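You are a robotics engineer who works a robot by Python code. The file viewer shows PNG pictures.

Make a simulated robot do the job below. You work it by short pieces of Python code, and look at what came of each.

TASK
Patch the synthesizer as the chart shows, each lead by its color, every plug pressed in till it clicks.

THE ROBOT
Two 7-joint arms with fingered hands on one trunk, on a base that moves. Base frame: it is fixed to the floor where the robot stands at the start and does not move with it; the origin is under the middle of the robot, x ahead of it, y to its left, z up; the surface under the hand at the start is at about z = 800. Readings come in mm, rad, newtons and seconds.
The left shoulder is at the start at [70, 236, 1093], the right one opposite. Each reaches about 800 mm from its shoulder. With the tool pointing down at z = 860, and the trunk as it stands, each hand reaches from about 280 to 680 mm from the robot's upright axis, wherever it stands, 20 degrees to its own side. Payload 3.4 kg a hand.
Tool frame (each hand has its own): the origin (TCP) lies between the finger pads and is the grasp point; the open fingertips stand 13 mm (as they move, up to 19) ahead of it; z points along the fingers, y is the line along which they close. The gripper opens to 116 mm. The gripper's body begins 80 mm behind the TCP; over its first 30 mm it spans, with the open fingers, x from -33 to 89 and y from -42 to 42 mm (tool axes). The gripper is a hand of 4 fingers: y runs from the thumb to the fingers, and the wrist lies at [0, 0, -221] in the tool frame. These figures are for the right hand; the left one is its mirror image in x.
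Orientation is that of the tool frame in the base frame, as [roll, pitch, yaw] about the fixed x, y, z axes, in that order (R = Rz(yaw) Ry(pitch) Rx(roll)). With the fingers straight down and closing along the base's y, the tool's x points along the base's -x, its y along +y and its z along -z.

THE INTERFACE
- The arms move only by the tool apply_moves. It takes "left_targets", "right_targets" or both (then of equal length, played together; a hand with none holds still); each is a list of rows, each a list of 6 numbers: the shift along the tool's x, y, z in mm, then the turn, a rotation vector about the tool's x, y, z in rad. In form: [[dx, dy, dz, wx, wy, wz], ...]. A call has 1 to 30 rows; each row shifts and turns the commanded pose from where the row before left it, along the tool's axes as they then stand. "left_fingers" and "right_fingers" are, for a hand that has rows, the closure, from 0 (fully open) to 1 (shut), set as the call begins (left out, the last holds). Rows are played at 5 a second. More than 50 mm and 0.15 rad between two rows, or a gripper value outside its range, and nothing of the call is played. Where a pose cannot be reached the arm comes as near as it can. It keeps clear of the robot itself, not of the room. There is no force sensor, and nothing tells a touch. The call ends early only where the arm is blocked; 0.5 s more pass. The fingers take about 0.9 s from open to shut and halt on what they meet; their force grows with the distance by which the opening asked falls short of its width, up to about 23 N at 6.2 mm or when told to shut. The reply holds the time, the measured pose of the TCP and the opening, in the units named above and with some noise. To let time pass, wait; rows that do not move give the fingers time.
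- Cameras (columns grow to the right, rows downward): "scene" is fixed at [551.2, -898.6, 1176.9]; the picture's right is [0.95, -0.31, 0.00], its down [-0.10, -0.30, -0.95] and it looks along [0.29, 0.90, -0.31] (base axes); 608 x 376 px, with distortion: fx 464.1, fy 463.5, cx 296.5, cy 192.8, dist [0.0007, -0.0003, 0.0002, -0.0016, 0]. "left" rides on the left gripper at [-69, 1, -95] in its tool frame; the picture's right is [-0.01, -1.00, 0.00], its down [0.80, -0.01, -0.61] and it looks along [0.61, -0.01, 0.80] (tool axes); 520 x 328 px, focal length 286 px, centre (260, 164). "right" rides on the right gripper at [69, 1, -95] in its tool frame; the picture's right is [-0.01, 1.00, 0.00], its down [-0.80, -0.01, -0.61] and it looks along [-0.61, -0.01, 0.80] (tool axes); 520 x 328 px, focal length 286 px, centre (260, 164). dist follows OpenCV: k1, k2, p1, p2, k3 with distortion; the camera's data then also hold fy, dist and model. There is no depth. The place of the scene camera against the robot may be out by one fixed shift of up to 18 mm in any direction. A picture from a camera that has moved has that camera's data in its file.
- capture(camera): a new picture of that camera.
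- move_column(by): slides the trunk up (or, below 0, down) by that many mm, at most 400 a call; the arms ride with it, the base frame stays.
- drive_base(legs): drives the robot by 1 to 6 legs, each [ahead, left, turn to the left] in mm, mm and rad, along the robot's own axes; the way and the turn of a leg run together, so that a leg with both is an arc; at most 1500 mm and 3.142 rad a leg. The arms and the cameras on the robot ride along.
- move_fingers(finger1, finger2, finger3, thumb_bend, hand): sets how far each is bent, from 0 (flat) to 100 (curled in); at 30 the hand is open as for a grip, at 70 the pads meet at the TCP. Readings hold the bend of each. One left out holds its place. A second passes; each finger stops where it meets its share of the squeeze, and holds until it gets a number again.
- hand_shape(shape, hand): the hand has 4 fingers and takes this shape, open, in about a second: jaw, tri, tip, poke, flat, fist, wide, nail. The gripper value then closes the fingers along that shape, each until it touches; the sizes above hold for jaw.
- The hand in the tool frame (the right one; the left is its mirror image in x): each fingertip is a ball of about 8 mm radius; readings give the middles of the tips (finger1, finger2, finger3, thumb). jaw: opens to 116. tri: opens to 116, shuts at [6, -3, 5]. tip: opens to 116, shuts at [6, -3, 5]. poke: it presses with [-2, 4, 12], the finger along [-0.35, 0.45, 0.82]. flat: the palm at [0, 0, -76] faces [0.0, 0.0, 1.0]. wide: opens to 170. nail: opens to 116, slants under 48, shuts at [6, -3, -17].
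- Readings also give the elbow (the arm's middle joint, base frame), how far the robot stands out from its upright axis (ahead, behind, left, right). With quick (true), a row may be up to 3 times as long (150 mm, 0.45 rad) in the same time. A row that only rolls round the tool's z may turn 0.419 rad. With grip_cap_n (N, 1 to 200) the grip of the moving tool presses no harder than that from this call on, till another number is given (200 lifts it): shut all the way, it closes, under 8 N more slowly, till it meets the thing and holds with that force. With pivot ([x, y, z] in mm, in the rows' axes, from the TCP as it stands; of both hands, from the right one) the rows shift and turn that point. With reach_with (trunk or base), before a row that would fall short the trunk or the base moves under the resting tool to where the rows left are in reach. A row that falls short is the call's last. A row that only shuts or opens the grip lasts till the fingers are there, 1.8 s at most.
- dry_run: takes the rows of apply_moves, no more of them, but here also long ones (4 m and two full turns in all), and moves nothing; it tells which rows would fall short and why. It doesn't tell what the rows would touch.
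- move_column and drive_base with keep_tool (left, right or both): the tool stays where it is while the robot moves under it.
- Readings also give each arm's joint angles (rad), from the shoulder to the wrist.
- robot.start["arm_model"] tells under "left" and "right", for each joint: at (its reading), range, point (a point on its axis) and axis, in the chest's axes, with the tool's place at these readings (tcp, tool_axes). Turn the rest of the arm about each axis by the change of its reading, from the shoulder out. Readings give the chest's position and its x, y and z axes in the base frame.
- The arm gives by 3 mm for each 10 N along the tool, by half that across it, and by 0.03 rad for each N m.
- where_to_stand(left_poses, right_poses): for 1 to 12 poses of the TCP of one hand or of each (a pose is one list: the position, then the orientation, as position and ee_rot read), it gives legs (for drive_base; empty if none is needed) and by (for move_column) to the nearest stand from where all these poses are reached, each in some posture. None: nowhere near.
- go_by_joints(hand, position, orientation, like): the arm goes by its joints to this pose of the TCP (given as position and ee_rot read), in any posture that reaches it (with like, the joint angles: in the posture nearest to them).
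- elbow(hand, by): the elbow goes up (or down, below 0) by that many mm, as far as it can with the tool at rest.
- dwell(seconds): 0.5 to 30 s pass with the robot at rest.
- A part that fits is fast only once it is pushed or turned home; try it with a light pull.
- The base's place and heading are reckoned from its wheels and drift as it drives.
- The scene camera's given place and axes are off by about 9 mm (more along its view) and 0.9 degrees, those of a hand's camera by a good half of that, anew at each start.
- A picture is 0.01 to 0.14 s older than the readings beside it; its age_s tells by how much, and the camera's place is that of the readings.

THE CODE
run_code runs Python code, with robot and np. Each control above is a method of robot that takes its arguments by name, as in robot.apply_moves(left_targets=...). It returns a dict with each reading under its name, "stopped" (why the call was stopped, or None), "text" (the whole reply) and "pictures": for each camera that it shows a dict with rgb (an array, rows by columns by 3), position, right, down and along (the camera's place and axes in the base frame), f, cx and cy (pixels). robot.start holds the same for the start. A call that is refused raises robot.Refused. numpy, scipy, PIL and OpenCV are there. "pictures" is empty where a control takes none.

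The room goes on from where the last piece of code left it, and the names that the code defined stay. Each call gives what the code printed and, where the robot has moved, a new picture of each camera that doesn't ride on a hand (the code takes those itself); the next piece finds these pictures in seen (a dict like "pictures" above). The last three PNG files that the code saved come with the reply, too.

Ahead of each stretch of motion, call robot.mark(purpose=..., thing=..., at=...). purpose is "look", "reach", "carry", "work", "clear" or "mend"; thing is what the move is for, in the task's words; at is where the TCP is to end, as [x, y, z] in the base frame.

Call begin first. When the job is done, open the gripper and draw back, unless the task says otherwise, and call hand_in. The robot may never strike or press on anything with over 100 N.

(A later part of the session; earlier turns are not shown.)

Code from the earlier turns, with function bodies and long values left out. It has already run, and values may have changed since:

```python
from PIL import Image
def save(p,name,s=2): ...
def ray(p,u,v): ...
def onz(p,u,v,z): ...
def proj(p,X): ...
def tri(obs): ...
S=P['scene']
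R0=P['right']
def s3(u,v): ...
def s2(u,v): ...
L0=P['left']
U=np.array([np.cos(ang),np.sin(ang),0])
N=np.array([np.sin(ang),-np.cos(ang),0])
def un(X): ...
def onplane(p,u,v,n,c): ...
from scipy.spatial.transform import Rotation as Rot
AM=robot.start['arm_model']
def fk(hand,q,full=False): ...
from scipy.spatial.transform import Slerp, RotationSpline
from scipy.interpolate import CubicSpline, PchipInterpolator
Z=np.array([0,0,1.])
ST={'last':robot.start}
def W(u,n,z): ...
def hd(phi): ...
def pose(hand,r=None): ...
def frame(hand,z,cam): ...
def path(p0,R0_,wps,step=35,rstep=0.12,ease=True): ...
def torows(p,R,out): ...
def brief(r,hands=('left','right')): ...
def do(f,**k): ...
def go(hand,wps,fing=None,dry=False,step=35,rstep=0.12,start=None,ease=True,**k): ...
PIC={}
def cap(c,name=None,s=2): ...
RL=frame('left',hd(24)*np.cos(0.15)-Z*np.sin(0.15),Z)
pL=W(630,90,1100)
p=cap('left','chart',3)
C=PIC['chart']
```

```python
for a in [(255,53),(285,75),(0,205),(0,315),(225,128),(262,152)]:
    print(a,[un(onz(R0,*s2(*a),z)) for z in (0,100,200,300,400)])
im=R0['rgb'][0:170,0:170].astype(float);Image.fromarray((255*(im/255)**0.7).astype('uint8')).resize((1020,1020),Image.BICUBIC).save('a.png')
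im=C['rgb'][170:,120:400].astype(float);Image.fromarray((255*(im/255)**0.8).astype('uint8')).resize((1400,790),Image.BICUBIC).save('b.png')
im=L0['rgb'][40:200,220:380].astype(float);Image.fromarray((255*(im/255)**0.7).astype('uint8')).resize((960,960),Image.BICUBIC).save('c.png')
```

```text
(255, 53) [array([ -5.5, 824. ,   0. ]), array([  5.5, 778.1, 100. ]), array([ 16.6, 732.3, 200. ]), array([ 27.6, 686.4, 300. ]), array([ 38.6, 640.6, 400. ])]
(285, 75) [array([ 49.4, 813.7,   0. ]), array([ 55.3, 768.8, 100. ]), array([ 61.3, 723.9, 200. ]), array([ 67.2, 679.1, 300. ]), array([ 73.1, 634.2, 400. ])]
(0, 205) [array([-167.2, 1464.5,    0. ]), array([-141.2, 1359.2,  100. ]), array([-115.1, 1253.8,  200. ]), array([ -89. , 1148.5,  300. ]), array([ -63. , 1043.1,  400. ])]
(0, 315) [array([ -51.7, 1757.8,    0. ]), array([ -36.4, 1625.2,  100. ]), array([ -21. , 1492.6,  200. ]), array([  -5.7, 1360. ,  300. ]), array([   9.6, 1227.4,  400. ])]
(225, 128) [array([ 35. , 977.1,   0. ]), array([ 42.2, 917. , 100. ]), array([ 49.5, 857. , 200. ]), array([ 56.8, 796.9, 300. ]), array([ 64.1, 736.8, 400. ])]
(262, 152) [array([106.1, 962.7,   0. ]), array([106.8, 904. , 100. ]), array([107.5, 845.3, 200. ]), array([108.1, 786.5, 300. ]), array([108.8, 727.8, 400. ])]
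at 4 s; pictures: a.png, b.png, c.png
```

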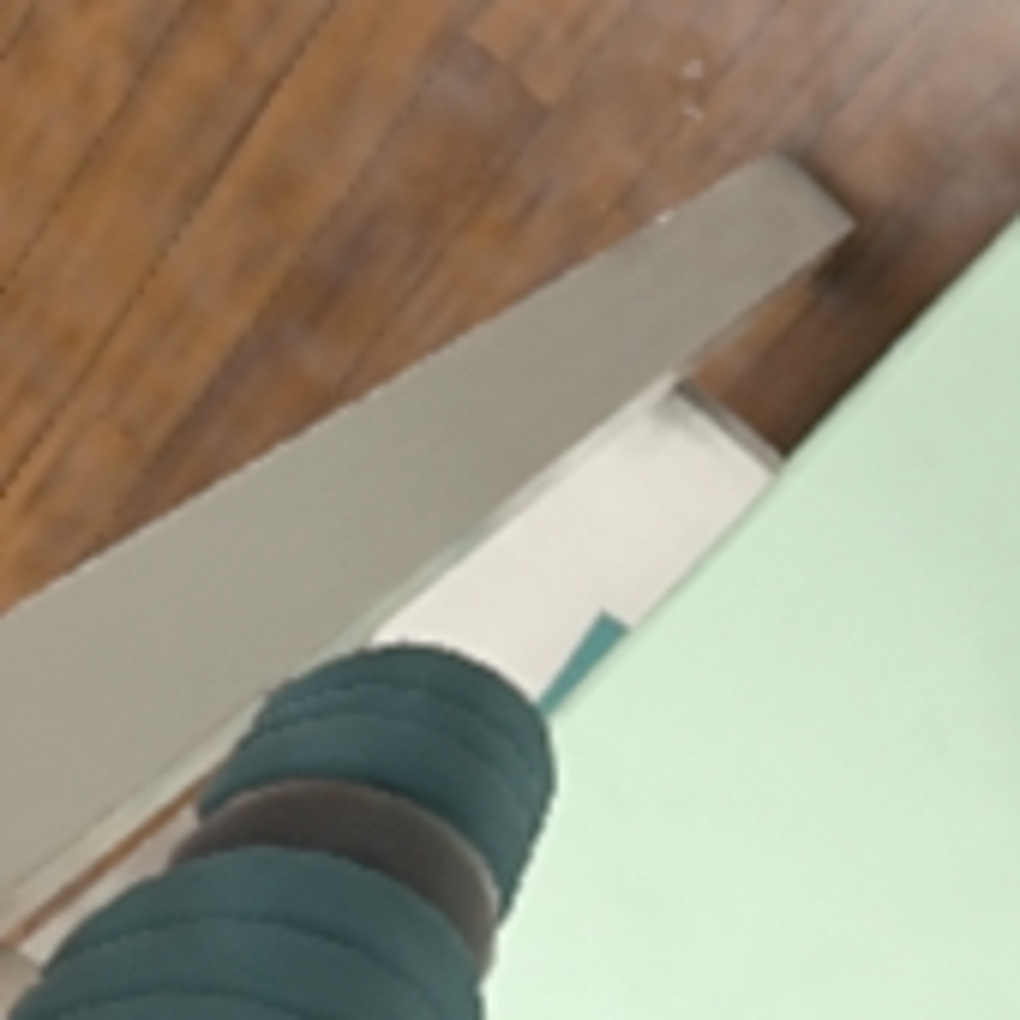

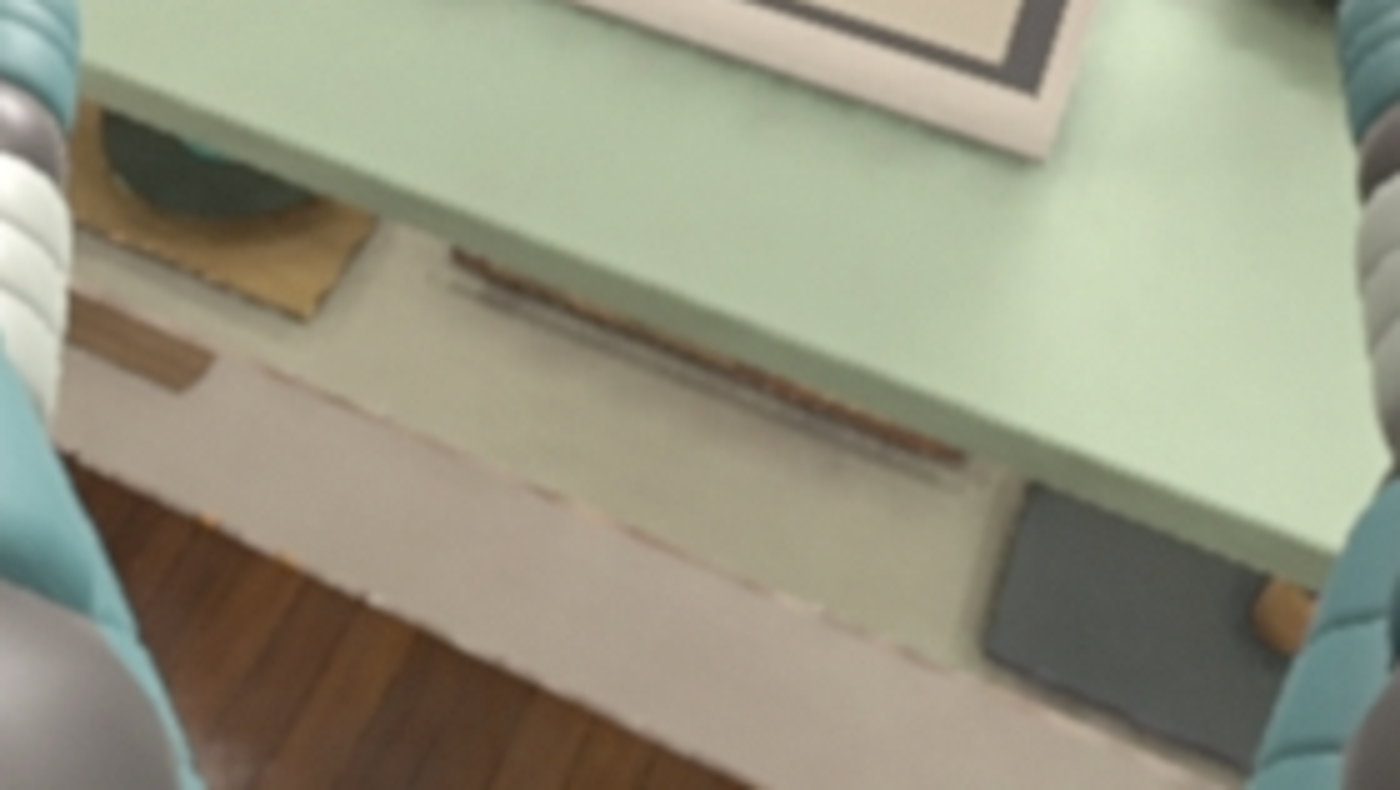

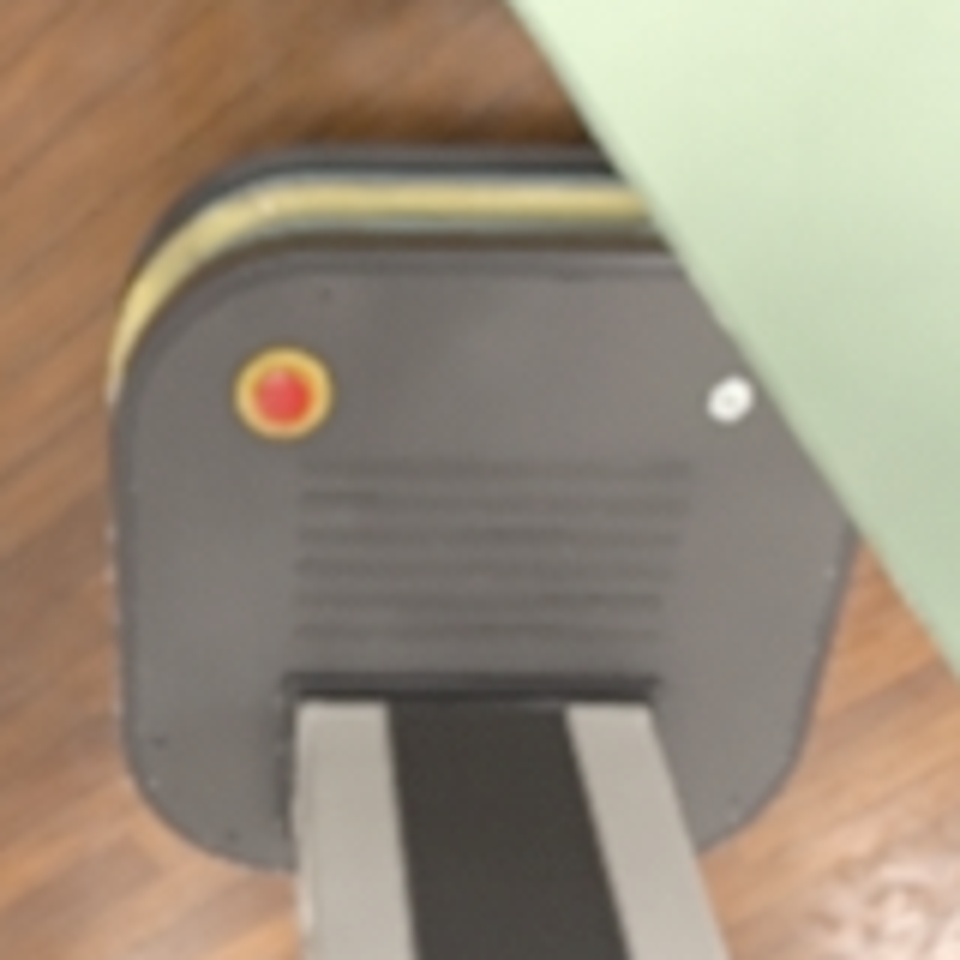

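```python
LIM={h:np.array(AM[h]['range']) for h in AM}
MP={h:(np.array(AM[h]['point']),np.array(AM[h]['axis'])/np.linalg.norm(AM[h]['axis'],axis=1)[:,None],np.array(AM[h]['at']),np.array(AM[h]['tcp']),np.array(AM[h]['tool_axes']).T) for h in AM}
def rod(a,t):
    K=np.array([[0,-a[2],a[1]],[a[2],0,-a[0]],[-a[1],a[0],0]]);return np.eye(3)+np.sin(t)*K+(1-np.cos(t))*K@K
def fkj(h,q):
    Pn,A,at,tcp,T=MP[h];R=np.eye(3);t=np.zeros(3);pts=[];ax=[]
    for i in range(7):
        pts.append(R@Pn[i]+t);ax.append(R@A[i]);Ri=rod(A[i],q[i]-at[i]);t=t+R@(Pn[i]-Ri@Pn[i]);R=R@Ri
    X=R@tcp+t;pts=np.array(pts);ax=np.array(ax)
    J=np.vstack([np.cross(ax,X-pts).T/300,ax.T])
    return X,R@T,pts,J
def chest(u,n,phi,z):
    h=hd(phi);return W(u,n,z),np.column_stack([h,np.cross(Z,h),Z])
def chest_now():
    r=ST['last'];return np.array(r['chest position']),np.array(r['chest axes']).T
def ik(h,ch,p,R,q,it=30,qref=None,k=0.0):
    pc=ch[1].T@(p-ch[0]);Rc=ch[1].T@R;q=np.array(q,float)
    for i in range(it):
        X,T,pts,J=fkj(h,q)
        e=np.r_[(pc-X)/300,Rot.from_matrix(Rc@T.T).as_rotvec()]
        if np.linalg.norm(e)<2e-4 and (k==0 or i>3): break
        e=e*min(1,0.4/np.linalg.norm(e))
        free=np.ones(7)
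        for _ in range(3):
            Jf=J*free;Ji=Jf.T@np.linalg.inv(Jf@Jf.T+1e-4*np.eye(6));dq=Ji@e
            if qref is not None and i<3: dq+=(np.diag(free)-Ji@Jf)@(qref-q)*k
            bad=((q+dq<LIM[h][:,0])|(q+dq>LIM[h][:,1]))&(free>0)
            if not bad.any(): break
            free[bad]=0
        q=np.clip(q+dq,LIM[h][:,0],LIM[h][:,1])
    X,T,pts,J=fkj(h,q);e=np.r_[(pc-X)/300,Rot.from_matrix(Rc@T.T).as_rotvec()]
    return q,np.linalg.norm(e)
np.set_printoptions(precision=2,suppress=True,linewidth=170)
p0,Ra=pose('left',robot.start)
ch=(np.array(robot.start['chest position']),np.array(robot.start['chest axes']).T)
q=np.array(robot.start['left_joint angles'])
for p,R in path(p0,Ra,[(pL,RL)],step=10,rstep=0.03): q,e=ik('left',ch,p,R,q)
print('minnorm',q,e,'real',ST['last']['left_joint angles'])
X,T,pts,J=fkj('left',ST['last']['left_joint angles']);c=chest_now();print(c[0]+c[1]@X,pose('left')[0],un(c[0]+c[1]@pts[3]))
# chart cloud
g=np.linspace(0,1,16)
CH=np.array([W(600+440*a,320+150*b,800+262*b) for a in np.linspace(0,1,23) for b in g]+[W(uu,(430+85*(1-b))*a+(1-a)*(325+105*b),800+195*b) for uu in (685,955) for a in np.linspace(0,1,8) for b in g])
def segd(A,B,Q):
    d=B-A;t=np.clip((Q-A)@d/(d@d),0,1);return np.linalg.norm(Q-A-t[:,None]*d,axis=1).min()
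def clear(h,ch,q):
    X,T,pts,J=fkj(h,q);pts=pts@ch[1].T+ch[0];X=ch[1]@X+ch[0]
    return np.array([segd(pts[1],pts[3],CH),segd(pts[3],pts[5],CH),segd(pts[5],X,CH)]),un(pts[3])
def pickR(h,a,L): 
    L=np.radians(L);return frame(h,-Z*np.cos(L)+a*np.sin(L),-a)
def insR(h,hh,L):
    L=np.radians(L);return frame(h,hh*np.cos(L)-Z*np.sin(L),Z)
rng=np.random.default_rng(0)
def sols(h,ch,p,R,n=40):
    o=[]
    for i in range(n):
        q,e=ik(h,ch,p,R,rng.uniform(LIM[h][:,0]*0.8,LIM[h][:,1]*0.8),60)
        if e<2e-3:
            c,el=clear(h,ch,q);o.append((c.min(),np.minimum(q-LIM[h][:,0],LIM[h][:,1]-q).min(),q,el))
    return o
KEY={'R1':(W(632,596,806),-U),'B2':(W(578,712,806),-U),'Y2':(W(900,690,806),U*.98+N*.18),'G2':(W(238,700,806),-U)}
import time;t0=time.time()
for h,ch in [('left',chest(660,15,-90,1290)),('right',chest(530,15,90,1290))]:
    for k,(p,a) in KEY.items():
        o=sols(h,ch,p,pickR(h,a,32),25);o.sort(key=lambda x:-min(x[0]/400,x[1]))
        print(h,k,len(o));[print('   ',round(x[0]),round(x[1],2),x[2],x[3]) for x in o[:3]]
    for k,p in [('oout',W(501,493,875)),('level',W(276,391,875))]:
        o=sols(h,ch,p,insR(h,hd(-10),32),25);o.sort(key=lambda x:-min(x[0]/400,x[1]))
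        print(h,k,len(o));[print('   ',round(x[0]),round(x[1],2),x[2],x[3]) for x in o[:3]]
print(time.time()-t0)
```

```text
minnorm [ 1.2   1.72 -1.09  2.08 -1.05  0.23 -1.99] 6.239758996611204e-06 real [1.312, 1.73, -1.208, 2.087, -1.049, 0.248, -2.004]
[ 543.25  329.51 1100.3 ] [ 545.9  328.2 1100.4] [ 365.06 -362.08 1108.74]
left R1 8
    94 0.3 [ 0.17  1.52 -2.26  1.39  1.52  1.08 -1.4 ] [ 605.04  523.51 1252.17]
    12 0.26 [-0.9   0.15  1.15  1.39 -1.62  1.15  0.01] [ 792.89  319.3  1113.79]
    12 0.45 [-0.43  0.07  1.63  1.39 -2.16  1.55 -0.13] [ 707.7   298.44 1044.64]
left B2 15
    135 0.47 [ 2.5   1.78  2.03  0.76 -2.18 -0.98  2.34] [ 632.7   513.28 1216.11]
    135 0.43 [ 2.54  1.78  1.96  0.76 -2.15 -0.99  2.34] [ 630.66  513.48 1215.73]
    135 0.55 [-0.6   1.36 -1.18  0.76  0.99  0.99 -0.81] [ 630.76  513.45 1215.7 ]
left Y2 12
    114 0.34 [-0.17  1.3  -2.19  0.88  0.53  0.39  2.67] [ 625.08  508.56 1198.09]
    120 0.15 [-0.46  1.33 -1.75  0.88  0.2   0.36  2.85] [ 638.23  510.25 1208.99]
    35 0.24 [-0.91  0.48  1.08  0.88  0.55 -1.11  0.13] [ 766.42  400.51 1137.32]
left G2 0
left oout 8
    81 0.18 [ 0.94  1.31 -2.37  2.22  0.1  -1.82 -1.67] [ 532.1   510.33 1220.42]
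    70 0.2 [ 2.59  1.83  2.37  2.22 -0.18 -1.81 -2.01] [ 622.59  510.34 1202.32]
    81 0.16 [-1.   -0.    0.2   2.22  2.22  1.11  0.12] [ 806.85  256.86 1117.21]
left level 14
    123 0.29 [-0.11  0.23 -0.32  1.75  2.31  1.72  0.09] [ 595.77  304.22 1020.29]
    247 0.2 [ 1.23  0.72 -2.16  1.75 -2.46  1.81  1.24] [ 389.4   413.19 1200.94]
    277 0.15 [ 1.41  0.59 -2.42  1.75 -2.28  1.69  1.36] [ 361.92  388.11 1231.01]
right R1 13
    94 0.44 [-0.72  1.47 -0.28  1.39  1.55 -1.12  1.4 ] [ 595.06  522.2  1246.16]
    94 0.76 [-0.39  1.52 -0.67  1.39  1.61 -1.07  1.4 ] [ 605.91  523.04 1252.71]
    94 0.97 [ 0.39  1.54 -1.49  1.39 -1.49  1.04 -1.74] [ 613.52  523.21 1256.79]
right B2 14
    135 0.67 [ 0.53  1.37 -1.88  0.76 -1.01  0.99 -2.33] [ 630.86  513.29 1215.8 ]
    133 0.7 [ 0.23  1.37 -1.44  0.76 -1.17  1.04 -2.31] [ 619.17  513.51 1212.22]
    133 0.73 [ 0.16  1.37 -1.34  0.76  1.93 -1.05  0.84] [ 616.35  513.43 1211.23]
right Y2 15
    124 0.59 [ 0.84  1.33 -1.98  0.89  0.26  0.36  0.02] [ 658.28  509.73 1221.07]
    123 0.74 [ 0.74  1.33 -1.83  0.89  0.14  0.36  0.09] [ 653.33  510.17 1218.55]
    122 0.85 [ 0.61  1.34 -1.64  0.89  0.01  0.36  0.17] [ 647.54  510.44 1215.26]
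right G2 0
right oout 10
    80 0.18 [-0.13  1.38 -1.66  2.22  0.05 -1.82 -1.28] [ 584.32  513.92 1211.46]
    81 0.18 [-0.21  1.38 -1.57  2.22  0.03 -1.82 -1.29] [ 580.3   513.95 1212.3 ]
    81 0.18 [-0.26  1.38 -1.52  2.22  0.03 -1.83 -1.3 ] [ 578.15  513.94 1212.76]
right level 9
    256 0.1 [ 1.84  2.46  2.25  1.74 -0.74 -1.77 -1.27] [ 383.25  404.76 1211.21]
    88 0.08 [-0.12  0.58 -2.43  1.74  0.4  -1.92 -0.4 ] [ 548.07  384.12 1054.84]
    87 0.08 [-0.08  0.54 -2.48  1.74  0.45 -1.91 -0.36] [ 554.66  376.75 1049.57]
9.403459310531616
at 4 s; pictures: none, as the robot has not moved
```

```python
robot.mark(purpose='reach',thing='green lead',at=[float(v) for v in W(860,208,1140)])
r=do(robot.move_column,by=155);brief(r)
def drive_to(u,n,phi):
    x,y,th=ST['last']['robot x, y, heading']
    T=W(u,n,0);h=hd(phi);dth=np.arctan2(h[1],h[0])-th
    d=np.array([T[0]-x,T[1]-y]);a=th+dth/2
    v=np.array([[np.cos(a),np.sin(a)],[-np.sin(a),np.cos(a)]])@d/np.sinc(dth/2/np.pi)
    r=do(robot.drive_base,legs=[[float(v[0]),float(v[1]),float(dth)]]);print(v,dth);brief(r)
    x,y,th=r['robot x, y, heading'];print('base un',un(np.array([x,y,0])),np.degrees(th)+51,r['stands out']);return r
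r=drive_to(110,-25,90)
p=cap('right','a1')
```

```text
t 6.0 stopped None base [-2.2, -1.5, 0.002] chest [3.6, 1.3, 1245.3]
left p [ 544.7  327.8 1253.5] un [ 629.6    88.04 1253.5 ] gap 115.7 q [1.281, 1.731, -1.168, 2.089, -1.054, 0.25, -1.99] elb un [ 363.   -356.89 1260.3 ]
right p [ 367.4 -186.7 1136.5] un [ 168.03  376.31 1136.5 ] gap 115.9 q [1.367, 0.915, -0.955, 2.182, -1.407, 2.009, 2.836] elb un [ -75.97  500.28 1226.7 ]
[99.89 62.05] 0.6786784082777885
t 8.7 stopped None base [73.1, 91.5, 0.668] chest [72.0, 93.1, 1245.7]
left p [ 294.7  687.  1253.8] un [ 661.37 -348.44 1253.8 ] gap 115.7 q [1.281, 1.731, -1.166, 2.087, -1.054, 0.253, -1.99] elb un [ 173.58 -534.86 1261.1 ]
right p [ 472.4  170.5 1137.5] un [ 474.42  164.79 1137.5 ] gap 115.9 q [1.368, 0.915, -0.953, 2.18, -1.405, 2.011, 2.836] elb un [ 362.37  414.4  1225.7 ]
base un [114.39 -25.11   0.  ] 89.27358071473898 [594.0, 263.0, 574.0, 509.0]
at 9 s; pictures: scene, a1.png
```

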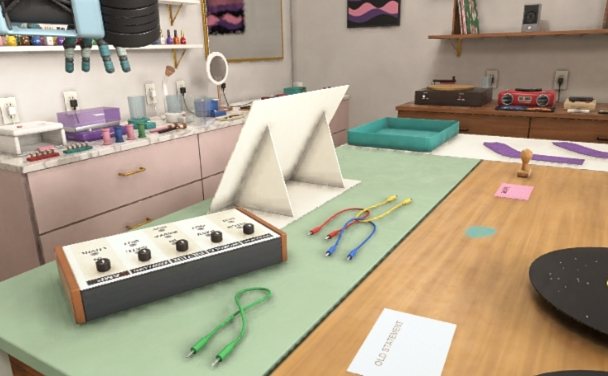

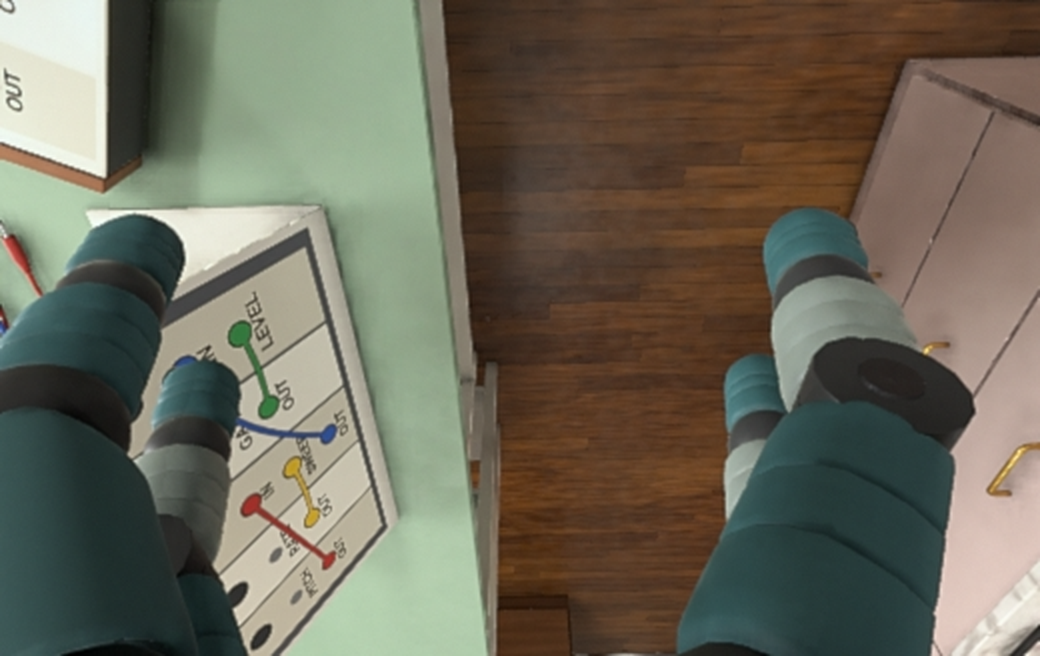

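```python
A1=PIC['a1']
for z in [0,100,200,300]:
    print(z,308.7-0.25*z,[un(onz(A1,*s2(*a),z))[:2] for a in [(442,5),(458,180),(474,350),(497,365),(497,600)]])
print([un(onz(A1,*s2(*a),800)) for a in [(415,5),(486,650),(322,207),(398,522),(87,211)]])
print(un(onz(A1,*s2(908,60),100)),un(onz(A1,*s2(908,60),0)))
im=A1['rgb'][0:328,190:300].astype(float);Image.fromarray((255*(im/255)**0.7).astype('uint8')).resize((440,1312),Image.BICUBIC).save('a.png')
```

```text
0 308.7 [array([571.02, 312.13]), array([918.78, 312.27]), array([1416.55,  311.2 ]), array([1473.26,  249.6 ]), array([2790.61,  310.48])]
100 283.7 [array([557.66, 299.98]), array([877.19, 300.11]), array([1334.55,  299.12]), array([1386.66,  242.52]), array([2597.08,  298.46])]
200 258.7 [array([544.29, 287.83]), array([835.59, 287.94]), array([1252.55,  287.04]), array([1300.06,  235.44]), array([2403.55,  286.44])]
300 233.7 [array([530.92, 275.67]), array([794.  , 275.78]), array([1170.56,  274.97]), array([1213.46,  228.37]), array([2210.02,  274.42])]
[array([463.7 , 232.83, 800.  ]), array([1405.49,  240.17,  800.  ]), array([606.69, 328.11, 800.  ]), array([1042.78,  331.91,  800.  ]), array([605.95, 521.56, 800.  ])]
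[ 664.61 -546.26  100.  ] [ 687.42 -608.87    0.  ]
at 9 s; pictures: a.png
```

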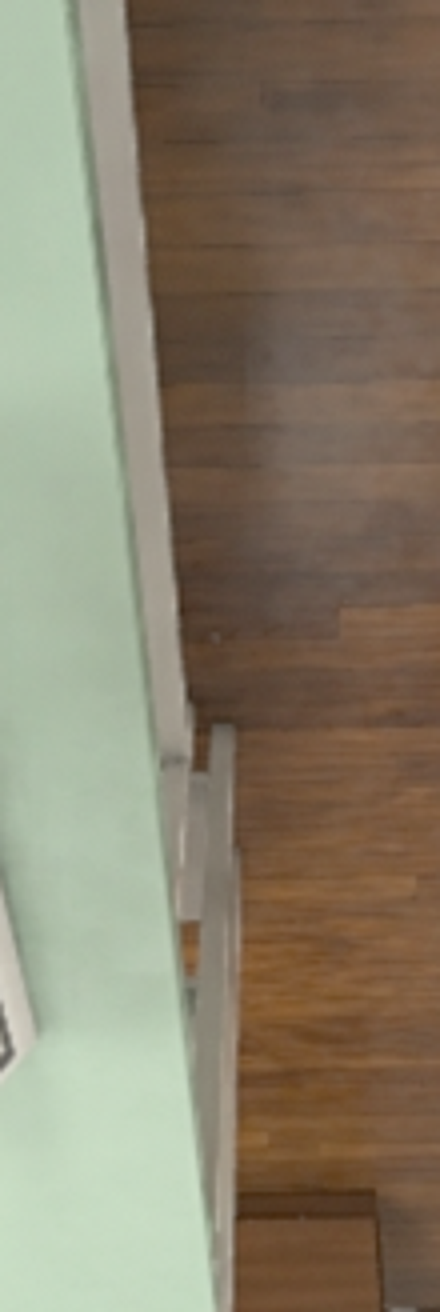

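```python
Sx=(W(501,493,0)-W(275.7,391.3,0));Sx/=np.linalg.norm(Sx);Dx=np.cross(Sx,Z)
print(un(Sx),un(Dx))
JK={k:W(*v,850) for k,v in dict(ampin=(260.8,424.7),level=(275.7,391.3),envout=(331.7,416.7),fin=(372.9,476.4),sweep=(387.3,442.4),fout=(402,410),wout=(444.3,467.9),oout=(501,493.3)).items()}
def sim(h,ch,q,wps,verbose=True,name=''):
    X,T,_,_=fkj(h,q);p=ch[0]+ch[1]@X;R=ch[1]@T
    cm=np.ones(3)*999;mm=9;em=0;jm=0
    for p1,R1 in path(p,R,wps,step=20,rstep=0.08,ease=False):
        q,e=ik(h,ch,p1,R1,q);c,el=clear(h,ch,q);cm=np.minimum(cm,c);em=max(em,e)
        m=np.minimum(q-LIM[h][:,0],LIM[h][:,1]-q)
        if m.min()<mm: mm=m.min();jm=m.argmin()+1
    if verbose: print('%-8s'%name,q,'elb',el.round(),'clr',cm.round(),'margin %.2f j%d err %.3f'%(mm,jm,em))
    return q
def Rz(a): return rod(Z,np.radians(a))
L=32
def carry(pp,a,jack,hh,sgn=1):
    R0_=pickR('right',a,L);R1=insR('right',hh,L)
    j=jack+Z*25
    # midway: half the roll about the tool axis
    zm=R0_[:,2]+R1[:,2];zm/=np.linalg.norm(zm)
    Ra=Rot.align_vectors([zm],[R0_[:,2]])[0].as_matrix()@R0_;Rb=Rot.align_vectors([zm],[R1[:,2]])[0].as_matrix()@R1
    d=Rot.from_matrix(Ra.T@Rb).as_rotvec()[2]
    if abs(d)>2 and np.sign(d)!=sgn: d+=sgn*2*np.pi
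    Rm=Ra@rod(Z,d/2)
    m=(pp+j)/2;m[2]=930
    return [(pp+Z*40,R0_),(m,Rm),(j+Z*45,R1),(j,R1)]
ch=chest(493,38,90,1250)
q,e=ik('right',ch,W(228,663,806),pickR('right',-U,L),[-0.3,1.7,-1.5,1.0,-1.2,1.0,-1.8]);print(q,e,clear('right',ch,q))
hh=Rz(0)@-Sx
seq=[('G1',W(228,663,806),-U,'level'),('G2',W(236,700,806),-U,'envout'),('B1',W(572,670,806),-U,'ampin'),('B2',W(578,712,806),-U,'fout'),('Y2',W(900,690,806),U,'sweep'),('Y',W(740,620,806),U*.9+N*.44,'wout'),('R2',W(636,638,806),-U,'fin'),('R1',W(632,596,806),-U,'oout')]
prev=None
for n,pp,a,j in seq:
    if prev is not None:
        w=carry(pp,a,JK[prev],hh)[::-1][1:]+[(pp,pickR('right',a,L))]
        q=sim('right',ch,q,w,name='>'+n)
    q=sim('right',ch,q,carry(pp,a,JK[j],hh),name=j);prev=j
```

```text
[0.91 0.41 0.  ] [-0.41  0.91  0.  ]
[-1.07  1.51 -1.08  1.36 -0.94  0.08 -2.23] 0.15577736178297957 (array([175.88, 173.12, 291.07]), array([ 530.08,  545.27, 1218.32]))
level    [-1.13  1.76 -0.93  2.08 -1.36  0.41  1.87] elb [ 594.  547. 1248.] clr [179. 103. 152.] margin 0.00 j1 err 0.192
>G2      [ 0.35  1.57 -2.5   1.23 -0.22  0.3  -2.91] elb [ 544.  547. 1226.] clr [178. 104. 152.] margin 0.01 j1 err 0.142
envout   [-1.14  1.92 -0.82  2.07 -1.02  0.49  1.64] elb [ 634.  538. 1264.] clr [187.  69. 101.] margin 0.00 j1 err 0.130
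>B1      [-0.14  1.66 -1.03  1.33 -1.31  1.01 -1.95] elb [ 575.  548. 1249.] clr [189.  66.  68.] margin 0.09 j1 err 0.000
ampin    [-1.14  1.76 -0.97  1.97 -1.11  0.4   1.58] elb [ 592.  547. 1248.] clr [187. 105. 108.] margin 0.00 j1 err 0.000
>B2      [-0.09  1.55 -0.97  1.07 -1.33  1.12 -2.11] elb [ 573.  547. 1219.] clr [167. 111. 116.] margin 0.04 j1 err 0.000
fout     [-1.02  2.   -0.73  2.11 -0.96  0.65  1.72] elb [ 653.  530. 1283.] clr [186.  22.  27.] margin 0.14 j1 err 0.000
>Y2      [-0.02  1.3  -0.53  0.97 -0.94  0.55  0.6 ] elb [ 583.  533. 1163.] clr [118.  26.  37.] margin 0.19 j4 err 0.000
sweep    [-0.97  1.98 -0.83  2.02 -0.9   0.68  1.57] elb [ 644.  533. 1285.] clr [140.  56.  68.] margin 0.18 j1 err 0.000
>Y       [ 0.21  1.81 -1.52  1.83 -0.73 -0.35  1.17] elb [ 554.  546. 1287.] clr [217.  56.  67.] margin 0.11 j2 err 0.000
wout     [-1.05  2.08 -0.68  1.92 -0.68  0.8   1.45] elb [ 674.  521. 1291.] clr [217.  70.  64.] margin 0.10 j1 err 0.000
>R2      [-0.32  1.56 -0.59  1.36 -1.5   1.22 -1.79] elb [ 576.  547. 1225.] clr [171.  67.  68.] margin 0.20 j1 err 0.000
fin      [-1.11  2.   -0.81  1.91 -0.69  0.65  1.33] elb [ 655.  531. 1275.] clr [193.  80.  84.] margin 0.04 j1 err 0.000
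>R1      [-0.4   1.64 -0.59  1.55 -1.48  1.14 -1.64] elb [ 583.  548. 1245.] clr [186.  76.  78.] margin 0.13 j1 err 0.000
oout     [-1.13  2.17 -0.56  1.78 -0.52  0.95  1.36] elb [ 699.  508. 1290.] clr [206.  84.  85.] margin 0.02 j1 err 0.000
at 9 s; pictures: none, as the robot has not moved
```

```python
r=do(robot.hand_shape,shape='nail',hand='right');print(r['text'])
p=cap('right','a2')
```

```text
t: 9.6
left_position: [293.8, 685.6, 1255.0]
left_ee_rot: [-3.113, 1.42, -2.918]
left_finger_gap: 115.7
left_shape: jaw
left_bend: [30.0, 30.0, 30.0, 30.0]
left_fingertips: [[-18.5, 65.3, 4.9], [19.8, 65.9, 4.6], [18.9, -66.2, 4.8], [-18.6, -65.4, 5.3]]
left_joint angles: [1.281, 1.731, -1.166, 2.087, -1.054, 0.253, -1.99]
left_elbow: [-201.7, 524.9, 1261.1]
right_position: [473.7, 170.4, 1137.3]
right_ee_rot: [3.14, 0.001, -2.474]
right_finger_gap: 115.9
right_shape: nail
right_bend: [30.0, 30.0, 30.0, 30.0]
right_fingertips: [[18.7, 66.1, 5.7], [-18.8, 66.2, 5.7], [-18.5, -66.0, 4.9], [19.0, -66.2, 6.1]]
right_joint angles: [1.368, 0.915, -0.953, 2.182, -1.405, 2.011, 2.836]
right_elbow: [542.4, -94.0, 1225.7]
trunk travel left (down, up): [-753.0, 187.0]
robot x, y, heading: [73.1, 91.5, 0.668]
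stands out: [593.0, 263.0, 573.0, 510.0]
chest position: [71.4, 91.2, 1245.5]
chest axes: [[0.7848, 0.6198, -0.0019], [-0.6198, 0.7848, -0.0006], [0.0011, 0.0016, 1.0]]
at 10 s; pictures: scene, a2.png
```

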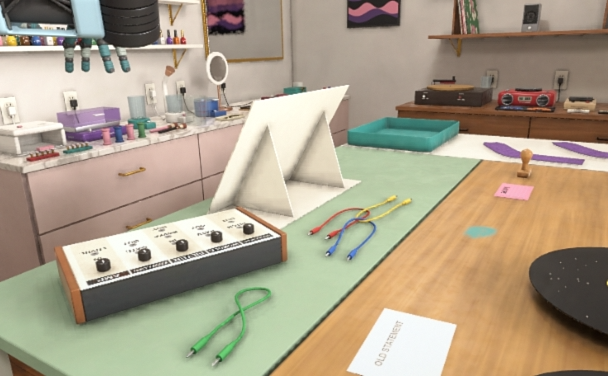

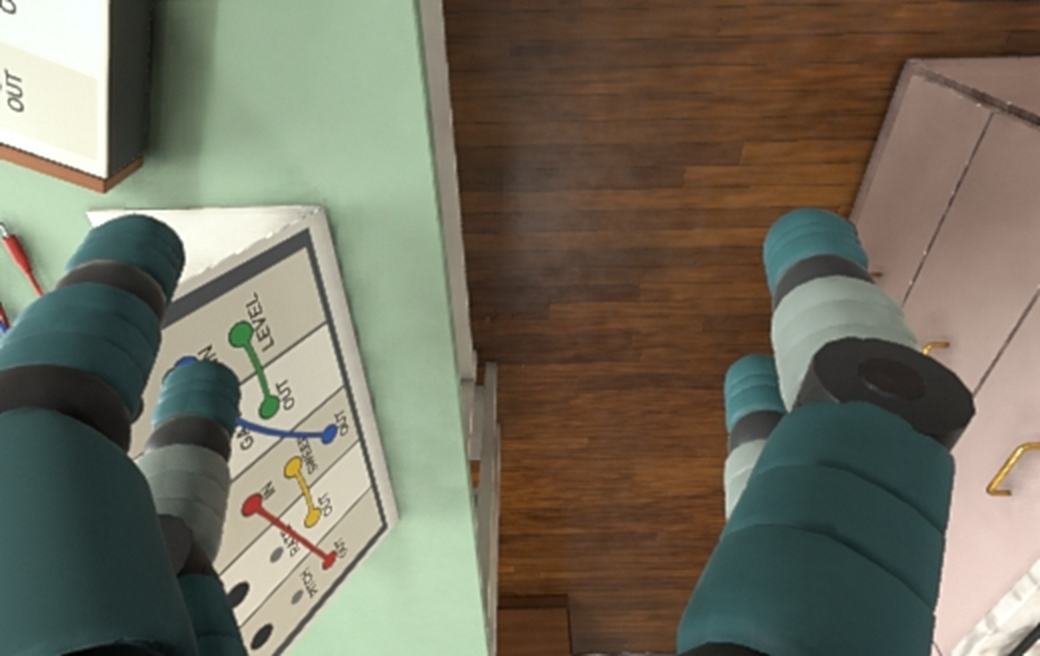

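```python
def chs(us,phi,z,ext=268):
    a=np.radians(phi);nb=ext-(115*(abs(np.cos(a))+abs(np.sin(a)))+113)
    ub=us-(67*np.sin(a)-236*np.cos(a))
    return chest(ub,nb,phi,z),(round(ub),round(nb))
def bestq(ch,p,R,n=40):
    o=[x for x in sols('right',ch,p,R,n) if x[2][5]>0 and abs(x[2][0])<1.9 and x[2][2]<0.3]
    o.sort(key=lambda x:-min(x[0]/250,x[1]));return o
for us,phi,z in [(430,70,1220),(430,90,1220),(500,65,1230)]:
    ch,b=chs(us,phi,z);print('==',us,phi,z,b)
    o=bestq(ch,W(228,663,806),pickR('right',-U,L))
    for x in o[:2]: print(x)
    q=o[0][2];prev=None
    hh=Rz(15)@-Sx
    for n,pp,a,j in seq[:4]:
        if prev is not None:
            w=carry(pp,a,JK[prev],hh)[::-1][1:]+[(pp,pickR('right',a,L))]
            q=sim('right',ch,q,w,name='>'+n)
        q=sim('right',ch,q,carry(pp,a,JK[j],hh),name=j);prev=j
print(un(hh))
```

```text
== 430 70 1220 (448, 8)
(np.float64(286.4122731202916), np.float64(0.7360470902290861), array([-0.11,  1.81, -1.3 ,  1.41, -1.32,  0.71, -2.27]), array([ 347.99,  511.75, 1258.43]))
(np.float64(278.8649112935635), np.float64(0.6997690763863318), array([-0.41,  1.84, -1.11,  1.41, -1.19,  0.64, -2.3 ]), array([ 366.81,  516.68, 1260.33]))
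level    [-0.99  2.2  -0.5   2.31 -1.5   0.92  2.06] elb [ 481.  515. 1282.] clr [244. 136. 139.] margin 0.03 j4 err 0.000
>G2      [-0.09  1.73 -1.23  1.21 -1.27  0.82 -2.4 ] elb [ 346.  514. 1235.] clr [258. 138. 140.] margin 0.04 j4 err 0.000
envout   [-1.07  2.42 -0.36  2.21 -1.14  0.87  1.85] elb [ 542.  492. 1293.] clr [232.  78.  83.] margin 0.07 j2 err 0.000
>B1      [-1.13  2.19  0.09  1.32 -1.09  1.1  -1.97] elb [ 502.  514. 1264.] clr [222.  43.  43.] margin 0.03 j1 err 0.170
ampin    [-1.08  2.34 -0.57  2.23 -1.35  0.73  1.88] elb [ 519.  504. 1284.] clr [222.  84.  84.] margin 0.00 j2 err 0.083
>B2      [-1.11  2.24  0.05  1.29 -1.01  1.1  -1.86] elb [ 514.  509. 1271.] clr [224.  92.  92.] margin 0.04 j1 err 0.293
fout     [-1.11  2.53 -0.17  2.11 -0.92  0.99  1.8 ] elb [ 573.  475. 1295.] clr [219.   5.   4.] margin 0.00 j2 err 0.194
== 430 90 1220 (363, 40)
(np.float64(255.02775587762628), np.float64(0.5948783431439431), array([-0.04,  1.83, -1.8 ,  1.53, -0.84,  0.4 , -2.41]), array([ 424.98,  547.19, 1264.27]))
(np.float64(270.03775144018687), np.float64(0.46156438862756355), array([ 0.41,  1.88, -2.1 ,  1.53, -1.12,  0.51, -2.25]), array([ 392.3 ,  543.56, 1270.27]))
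level    [-1.12  2.19 -0.58  2.37 -1.34  0.6   2.12] elb [ 571.  508. 1263.] clr [201. 103. 138.] margin 0.00 j2 err 0.024
>G2      [ 1.25  2.09 -2.42  1.35 -1.55  0.92 -2.27] elb [ 309.  522. 1237.] clr [219. 112. 140.] margin 0.01 j4 err 0.023
envout   [ 1.    1.89 -2.11  2.26 -1.63  1.5   2.07] elb [ 370.  543. 1241.] clr [269.  84.  84.] margin 0.08 j4 err 0.000
>B1      [ 1.03  1.42 -1.79  1.09 -1.47  1.4  -1.91] elb [ 485.  542. 1180.] clr [178.  43.  43.] margin 0.10 j4 err 0.000
ampin    [ 1.12  2.12 -2.38  2.3  -1.86  1.49  1.95] elb [ 308.  520. 1256.] clr [193.  84.  84.] margin 0.06 j4 err 0.000
>B2      [ 0.97  1.28 -1.76  0.74 -1.41  1.42 -2.12] elb [ 514.  530. 1158.] clr [142.  92.  92.] margin 0.06 j4 err 0.000
fout     [ 1.02  1.71 -1.96  2.17 -1.46  1.6   2.13] elb [ 414.  550. 1218.] clr [163.   3.   5.] margin 0.16 j6 err 0.000
== 500 65 1230 (539, 2)
(np.float64(263.2346229503578), np.float64(0.5590231461806994), array([ 0.68,  1.74, -1.98,  1.23, -1.44,  0.76, -2.44]), array([ 364.38,  483.19, 1239.18]))
(np.float64(258.2391663125085), np.float64(0.5411220681400648), array([ 0.26,  1.72, -1.66,  1.23, -1.33,  0.69, -2.46]), array([ 378.6 ,  490.55, 1242.93]))
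level    [ 0.82  1.91 -2.13  2.26 -2.06  1.47  1.85] elb [ 332.  459. 1266.] clr [274. 139. 139.] margin 0.09 j4 err 0.000
>G2      [ 0.71  1.63 -1.99  1.   -1.29  0.81 -2.6 ] elb [ 382.  492. 1215.] clr [246. 140. 140.] margin 0.09 j4 err 0.000
envout   [ 0.75  1.8  -1.88  2.2  -1.9   1.58  1.85] elb [ 357.  478. 1250.] clr [259.  84.  84.] margin 0.15 j4 err 0.000
>B1      [ 0.87  1.2  -1.41  1.1  -1.85  1.51 -2.04] elb [ 486.  508. 1153.] clr [150.  43.  43.] margin 0.15 j4 err 0.000
ampin    [ 0.83  1.95 -2.1   2.16 -2.04  1.45  1.72] elb [ 327.  454. 1273.] clr [164.  84.  84.] margin 0.18 j4 err 0.000
>B2      [ 0.91  1.04 -1.37  0.73 -1.89  1.5  -2.25] elb [ 527.  501. 1135.] clr [108.  92.  92.] margin 0.19 j4 err 0.000
fout     [ 0.71  1.62 -1.68  2.17 -1.76  1.71  1.95] elb [ 390.  496. 1218.] clr [128.   4.   5.] margin 0.14 j6 err 0.000
[-0.99 -0.16  0.  ]
at 10 s; pictures: none, as the robot has not moved
```

```python
for us,phi,z,hy in [(530,72,1230,-20),(530,85,1240,-20),(500,75,1220,-30)]:
    ch,b=chs(us,phi,z);print('==',us,phi,z,b,hy)
    q,e=ik('right',ch,W(228,663,806),pickR('right',-U,L),[0.9,1.74,-2.1,1.2,-1.44,0.76,-2.4]);print(q,e,clear('right',ch,q))
    prev=None
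    hh=Rz(hy)@-Sx
    for n,pp,a,j in seq:
        if n=='Y2': pp=W(900,652,806)
        if prev is not None:
            w=carry(pp,a,JK[prev],hh)[::-1][1:]+[(pp,pickR('right',a,L))]
            q=sim('right',ch,q,w,name='>'+n)
        q=sim('right',ch,q,carry(pp,a,JK[j],hh),name=j);prev=j
```

```text
== 530 72 1230 (539, 10) -20
[ 0.86  1.81 -2.35  1.22 -1.27  0.62 -2.52] 0.00013030424197046683 (array([239.14, 252.15, 326.71]), array([ 402.08,  498.07, 1243.79]))
level    [ 0.42  1.95 -1.97  1.93 -1.27  1.05  1.6 ] elb [ 409.  493. 1296.] clr [252. 187. 188.] margin 0.30 j2 err 0.000
>G2      [ 0.94  1.68 -2.47  1.   -1.02  0.67 -2.71] elb [ 423.  508. 1220.] clr [220. 187. 188.] margin 0.10 j3 err 0.000
envout   [ 0.5   1.93 -1.85  1.9  -1.25  1.24  1.67] elb [ 410.  496. 1287.] clr [238. 148. 148.] margin 0.25 j3 err 0.000
>B1      [ 0.66  1.4  -1.33  1.24 -1.75  1.41 -1.99] elb [ 496.  523. 1178.] clr [159. 114. 114.] margin 0.31 j6 err 0.000
ampin    [ 0.54  1.95 -2.05  1.79 -1.25  1.13  1.49] elb [ 400.  490. 1290.] clr [173. 131. 147.] margin 0.34 j6 err 0.000
>B2      [ 0.71  1.28 -1.29  0.94 -1.79  1.44 -2.17] elb [ 523.  520. 1156.] clr [129. 115. 157.] margin 0.30 j6 err 0.000
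fout     [ 0.51  1.86 -1.68  1.95 -1.23  1.35  1.84] elb [ 421.  504. 1272.] clr [145.  82.  82.] margin 0.24 j6 err 0.000
>Y2      [ 0.75  1.15 -1.19  1.06 -1.27  0.61  0.86] elb [ 553.  513. 1137.] clr [98. 84. 74.] margin 0.37 j4 err 0.000
sweep    [ 0.52  1.85 -1.69  1.83 -1.21  1.39  1.73] elb [ 420.  504. 1271.] clr [113.  97.  91.] margin 0.45 j2 err 0.000
>Y       [ 0.85  1.67 -1.72  1.79 -2.5   0.25  2.61] elb [ 444.  516. 1226.] clr [213.  86.  96.] margin 0.36 j5 err 0.000
wout     [ 0.47  1.75 -1.49  1.72 -1.17  1.53  1.78] elb [ 439.  514. 1249.] clr [223.  86.  98.] margin 0.41 j6 err 0.000
>R2      [ 0.68  1.27 -1.21  1.24 -1.84  1.55 -1.88] elb [ 523.  519. 1154.] clr [128.  96. 105.] margin 0.14 j6 err 0.000
fin      [ 0.44  1.83 -1.64  1.69 -1.17  1.41  1.61] elb [ 427.  507. 1269.] clr [141. 106. 126.] margin 0.18 j6 err 0.000
>R1      [ 0.64  1.34 -1.23  1.46 -1.82  1.54 -1.73] elb [ 508.  521. 1165.] clr [143.  88.  94.] margin 0.20 j6 err 0.000
oout     [ 0.52  1.61 -1.37  1.55 -1.18  1.7   1.82] elb [ 459.  520. 1218.] clr [156.  96. 101.] margin 0.13 j6 err 0.000
== 530 85 1240 (484, 30) -20
[ 0.4   1.66 -2.43  1.27 -0.33  0.32 -2.97] 9.234740162586825e-06 (array([203.47, 214.07, 326.73]), array([ 484.19,  542.26, 1236.81]))
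level    [-1.15  1.89 -0.95  1.95 -0.36  0.54  1.06] elb [ 570.  543. 1251.] clr [190. 137. 188.] margin 0.00 j1 err 0.000
>G2      [ 0.5   1.62 -2.51  1.13 -0.34  0.43 -2.95] elb [ 488.  542. 1226.] clr [196. 143. 188.] margin 0.05 j7 err 0.027
envout   [-1.1   2.   -0.89  1.93 -0.32  0.68  1.12] elb [ 599.  536. 1267.] clr [198. 116. 148.] margin 0.05 j1 err 0.000
>B1      [-0.47  1.57 -0.43  1.29 -1.52  1.23 -1.92] elb [ 523.  545. 1217.] clr [177. 107. 114.] margin 0.12 j1 err 0.000
ampin    [-1.12  1.85 -1.01  1.82 -0.31  0.63  0.96] elb [ 559.  544. 1249.] clr [191. 139. 147.] margin 0.03 j1 err 0.000
>B2      [-0.28  1.32 -0.26  1.02 -1.83  1.45 -2.11] elb [ 513.  534. 1161.] clr [141. 129. 157.] margin 0.08 j1 err 0.000
fout     [-1.09  2.13 -0.75  1.97 -0.29  0.76  1.26] elb [ 631.  524. 1282.] clr [164.  74.  82.] margin 0.07 j1 err 0.000
>Y2      [-1.02  1.63  0.25  1.45  2.04 -0.26 -2.09] elb [ 541.  546. 1229.] clr [181.  79.  74.] margin 0.01 j1 err 0.337
sweep    [-0.73  1.96 -1.    1.86  2.57 -0.91 -1.75] elb [ 572.  538. 1291.] clr [186. 114.  91.] margin 0.00 j5 err 0.013
>Y       [-0.1   1.8  -1.09  1.82  2.67  0.28 -2.23] elb [ 523.  544. 1276.] clr [216.  92.  96.] margin 0.00 j5 err 0.000
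wout     [-0.78  1.98 -0.81  1.75  2.6  -1.07 -1.69] elb [ 584.  536. 1291.] clr [215.  93.  98.] margin 0.00 j5 err 0.000
>R2      [-0.2   1.45 -0.37  2.47  1.49 -1.8  -2.99] elb [ 524.  542. 1192.] clr [159.  56.   4.] margin 0.01 j4 err 1.369
fin      [-1.15  0.72  0.62  1.56  1.29 -1.97 -1.48] elb [ 346.  449. 1140.] clr [161.   6.   1.] margin 0.00 j4 err 1.266
>R1      [-0.11  1.51 -0.45  2.51  1.23 -1.81 -3.  ] elb [ 529.  544. 1210.] clr [171.  28.   2.] margin 0.00 j1 err 1.214
oout     [-1.15  2.17 -0.56  1.6  -0.22  1.16  1.29] elb [ 649.  516. 1277.] clr [206.  36.   3.] margin 0.00 j4 err 0.693
== 500 75 1220 (496, 14) -30
[ 0.85  1.89 -2.25  1.34 -1.4   0.69 -2.39] 5.234294192893034e-05 (array([254.64, 271.13, 326.71]), array([ 371.75,  500.62, 1250.4 ]))
level    [ 0.38  1.98 -1.95  1.9  -1.02  1.06  1.55] elb [ 392.  501. 1294.] clr [262. 211. 211.] margin 0.26 j2 err 0.000
>G2      [ 0.92  1.8  -2.31  1.14 -1.24  0.74 -2.54] elb [ 387.  510. 1230.] clr [241. 211. 212.] margin 0.25 j3 err 0.000
envout   [ 0.42  1.95 -1.79  1.87 -1.01  1.22  1.65] elb [ 396.  505. 1287.] clr [253. 176. 176.] margin 0.33 j2 err 0.000
>B1      [ 0.65  1.4  -1.26  1.22 -1.75  1.47 -1.96] elb [ 482.  528. 1167.] clr [162. 125. 135.] margin 0.25 j6 err 0.000
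ampin    [ 0.45  1.96 -2.    1.76 -0.99  1.14  1.45] elb [ 388.  501. 1287.] clr [175. 133. 162.] margin 0.27 j6 err 0.000
>B2      [ 0.7   1.27 -1.22  0.92 -1.8   1.5  -2.15] elb [ 509.  523. 1145.] clr [131. 118. 177.] margin 0.23 j6 err 0.000
fout     [ 0.43  1.89 -1.62  1.92 -1.    1.32  1.84] elb [ 405.  512. 1273.] clr [147. 109. 107.] margin 0.17 j6 err 0.000
>Y2      [ 0.72  1.1  -1.06  1.   -1.37  0.67  0.91] elb [ 543.  512. 1120.] clr [91. 77. 75.] margin 0.41 j2 err 0.000
sweep    [ 0.42  1.88 -1.62  1.79 -0.98  1.36  1.73] elb [ 406.  513. 1272.] clr [106.  89.  91.] margin 0.42 j2 err 0.000
>Y       [ 0.62  1.66 -1.46  1.79 -2.45  0.3   2.63] elb [ 434.  526. 1219.] clr [216.  89. 103.] margin 0.35 j2 err 0.000
wout     [ 0.34  1.78 -1.39  1.67 -0.95  1.5   1.8 ] elb [ 425.  522. 1250.] clr [226.  89. 103.] margin 0.45 j6 err 0.000
>R2      [ 0.63  1.24 -1.09  1.2  -1.87  1.62 -1.87] elb [ 511.  521. 1137.] clr [125.  93. 119.] margin 0.07 j6 err 0.000
fin      [ 0.29  1.86 -1.54  1.65 -0.92  1.39  1.61] elb [ 417.  517. 1268.] clr [138. 103. 136.] margin 0.10 j6 err 0.000
>R1      [ 0.58  1.3  -1.1   1.41 -1.83  1.61 -1.72] elb [ 496.  524. 1147.] clr [142.  86.  94.] margin 0.14 j6 err 0.000
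oout     [ 0.39  1.64 -1.25  1.5  -0.99  1.68  1.88] elb [ 440.  528. 1216.] clr [154.  94. 101.] margin 0.07 j6 err 0.000
at 10 s; pictures: none, as the robot has not moved
```

```python
ch,b=chs(530,70,1235);print(b)
q,e=ik('right',ch,W(228,663,806),pickR('right',-U,L),[0.8,1.8,-2.2,1.2,1.8,-0.62,0.6]);print(q,e,clear('right',ch,q))
qG=q.copy();prev=None;hh=Rz(-22)@-Sx
for n,pp,a,j in seq:
    if n=='Y2': pp=W(900,652,806)
    if prev is not None:
        w=carry(pp,a,JK[prev],hh,-1)[::-1][1:]+[(pp,pickR('right',a,L))]
        q=sim('right',ch,q,w,name='>'+n)
    q=sim('right',ch,q,carry(pp,a,JK[j],hh,-1),name=j);prev=j
Rh=pickR('right',-U,15);ph=W(275,675,915)
qh,e=ik('right',ch,ph,Rh,[0.8,1.8,-2.0,1.2,1.7,-0.9,0.6]);print(qh,e,clear('right',ch,qh))
q0=np.array(ST['last']['right_joint angles'])
X0=ch[0]+ch[1]@fkj('right',q0)[0]
for t in np.linspace(0,1,11):
    qq=q0+(qh-q0)*t;X,T,pts,J=fkj('right',qq);X=ch[0]+ch[1]@X;print(round(t,1),un(X).round(),un(ch[1]@T[:,2]),clear('right',ch,qq)[0].round(),round(segd(X0,ph,X[None])))
```

```text
(548, 8)
[ 0.8   1.76 -2.29  1.18  1.9  -0.62  0.6 ] 2.9807939751637925e-07 (array([240.08, 250.04, 326.78]), array([ 404.46,  496.61, 1242.28]))
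level    [ 0.74  1.99 -2.16  1.88  1.78 -1.2  -1.53] elb [ 374.  472. 1290.] clr [253. 204. 205.] margin 0.28 j2 err 0.000
>G2      [ 0.83  1.63 -2.38  0.96  2.16 -0.67  0.4 ] elb [ 426.  506. 1217.] clr [219. 204. 205.] margin 0.19 j3 err 0.000
envout   [ 0.79  1.93 -2.03  1.86  1.82 -1.35 -1.45] elb [ 382.  480. 1278.] clr [237. 163. 163.] margin 0.30 j3 err 0.000
>B1      [ 0.76  1.36 -1.43  1.2   1.38 -1.41  1.14] elb [ 498.  519. 1177.] clr [157. 119. 136.] margin 0.40 j6 err 0.000
ampin    [ 0.83  1.98 -2.2   1.74  1.8  -1.26 -1.64] elb [ 369.  470. 1283.] clr [171. 128. 157.] margin 0.34 j2 err 0.000
>B2      [ 0.79  1.23 -1.38  0.89  1.36 -1.43  0.95] elb [ 528.  515. 1156.] clr [126. 112. 173.] margin 0.35 j2 err 0.000
fout     [ 0.76  1.84 -1.87  1.91  1.87 -1.43 -1.29] elb [ 401.  494. 1263.] clr [143. 103. 103.] margin 0.31 j6 err 0.000
>Y2      [ 0.9   1.11 -1.41  1.02  2.   -0.57 -2.35] elb [ 561.  511. 1148.] clr [103.  88.  75.] margin 0.41 j4 err 0.000
sweep    [ 0.8   1.84 -1.89  1.79  1.88 -1.47 -1.4 ] elb [ 400.  493. 1261.] clr [119. 101.  91.] margin 0.43 j6 err 0.000
>Y       [ 1.08  1.63 -1.93  1.76  0.71 -0.26 -0.63] elb [ 440.  512. 1222.] clr [214.  85.  98.] margin 0.41 j2 err 0.000
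wout     [ 0.81  1.72 -1.76  1.67  1.93 -1.59 -1.35] elb [ 425.  506. 1239.] clr [224.  85. 101.] margin 0.32 j6 err 0.000
>R2      [ 0.85  1.24 -1.43  1.21  1.34 -1.51  1.25] elb [ 530.  517. 1162.] clr [130.  97. 115.] margin 0.22 j6 err 0.000
fin      [ 0.82  1.82 -1.91  1.64  1.89 -1.51 -1.51] elb [ 403.  495. 1256.] clr [143. 107. 135.] margin 0.28 j6 err 0.000
>R1      [ 0.83  1.3  -1.45  1.43  1.35 -1.51  1.41] elb [ 513.  519. 1171.] clr [145.  88.  94.] margin 0.31 j6 err 0.000
oout     [ 0.79  1.57 -1.62  1.51  1.95 -1.72 -1.32] elb [ 455.  516. 1214.] clr [157.  96. 101.] margin 0.18 j6 err 0.000
[ 0.95  2.22 -1.92  1.4   1.9  -0.92  0.29] 8.865451161592849e-05 (array([283.72, 319.55, 343.77]), array([ 334.81,  430.42, 1310.87]))
0.0 [ 823.  307. 1128.] [ 0.01 -0.   -1.  ] [155. 157. 175.] 0
0.1 [ 807.  263. 1113.] [-0.15 -0.42 -0.89] [153. 156. 205.] 49
0.2 [ 822.  239. 1132.] [-0.1  -0.79 -0.61] [157. 160. 197.] 68
0.3 [ 873.  263. 1160.] [ 0.19 -0.94 -0.28] [169. 159. 154.] 74
0.4 [ 933.  352. 1165.] [ 0.6  -0.8  -0.07] [187. 133. 114.] 124
0.5 [ 953.  495. 1128.] [ 0.92 -0.39 -0.07] [206. 139.  71.] 229
0.6 [ 896.  651. 1058.] [ 0.96  0.11 -0.27] [227. 151. 166.] 328
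0.7 [758. 767. 979.] [ 0.69  0.48 -0.54] [246. 173. 194.] 349
0.8 [573. 807. 922.] [ 0.25  0.57 -0.78] [263. 213. 229.] 280
0.9 [397. 766. 900.] [-0.12  0.36 -0.92] [275. 265. 282.] 147
1.0 [275. 675. 915.] [-0.26  0.   -0.97] [284. 320. 344.] 0
at 10 s; pictures: none, as the robot has not moved
```

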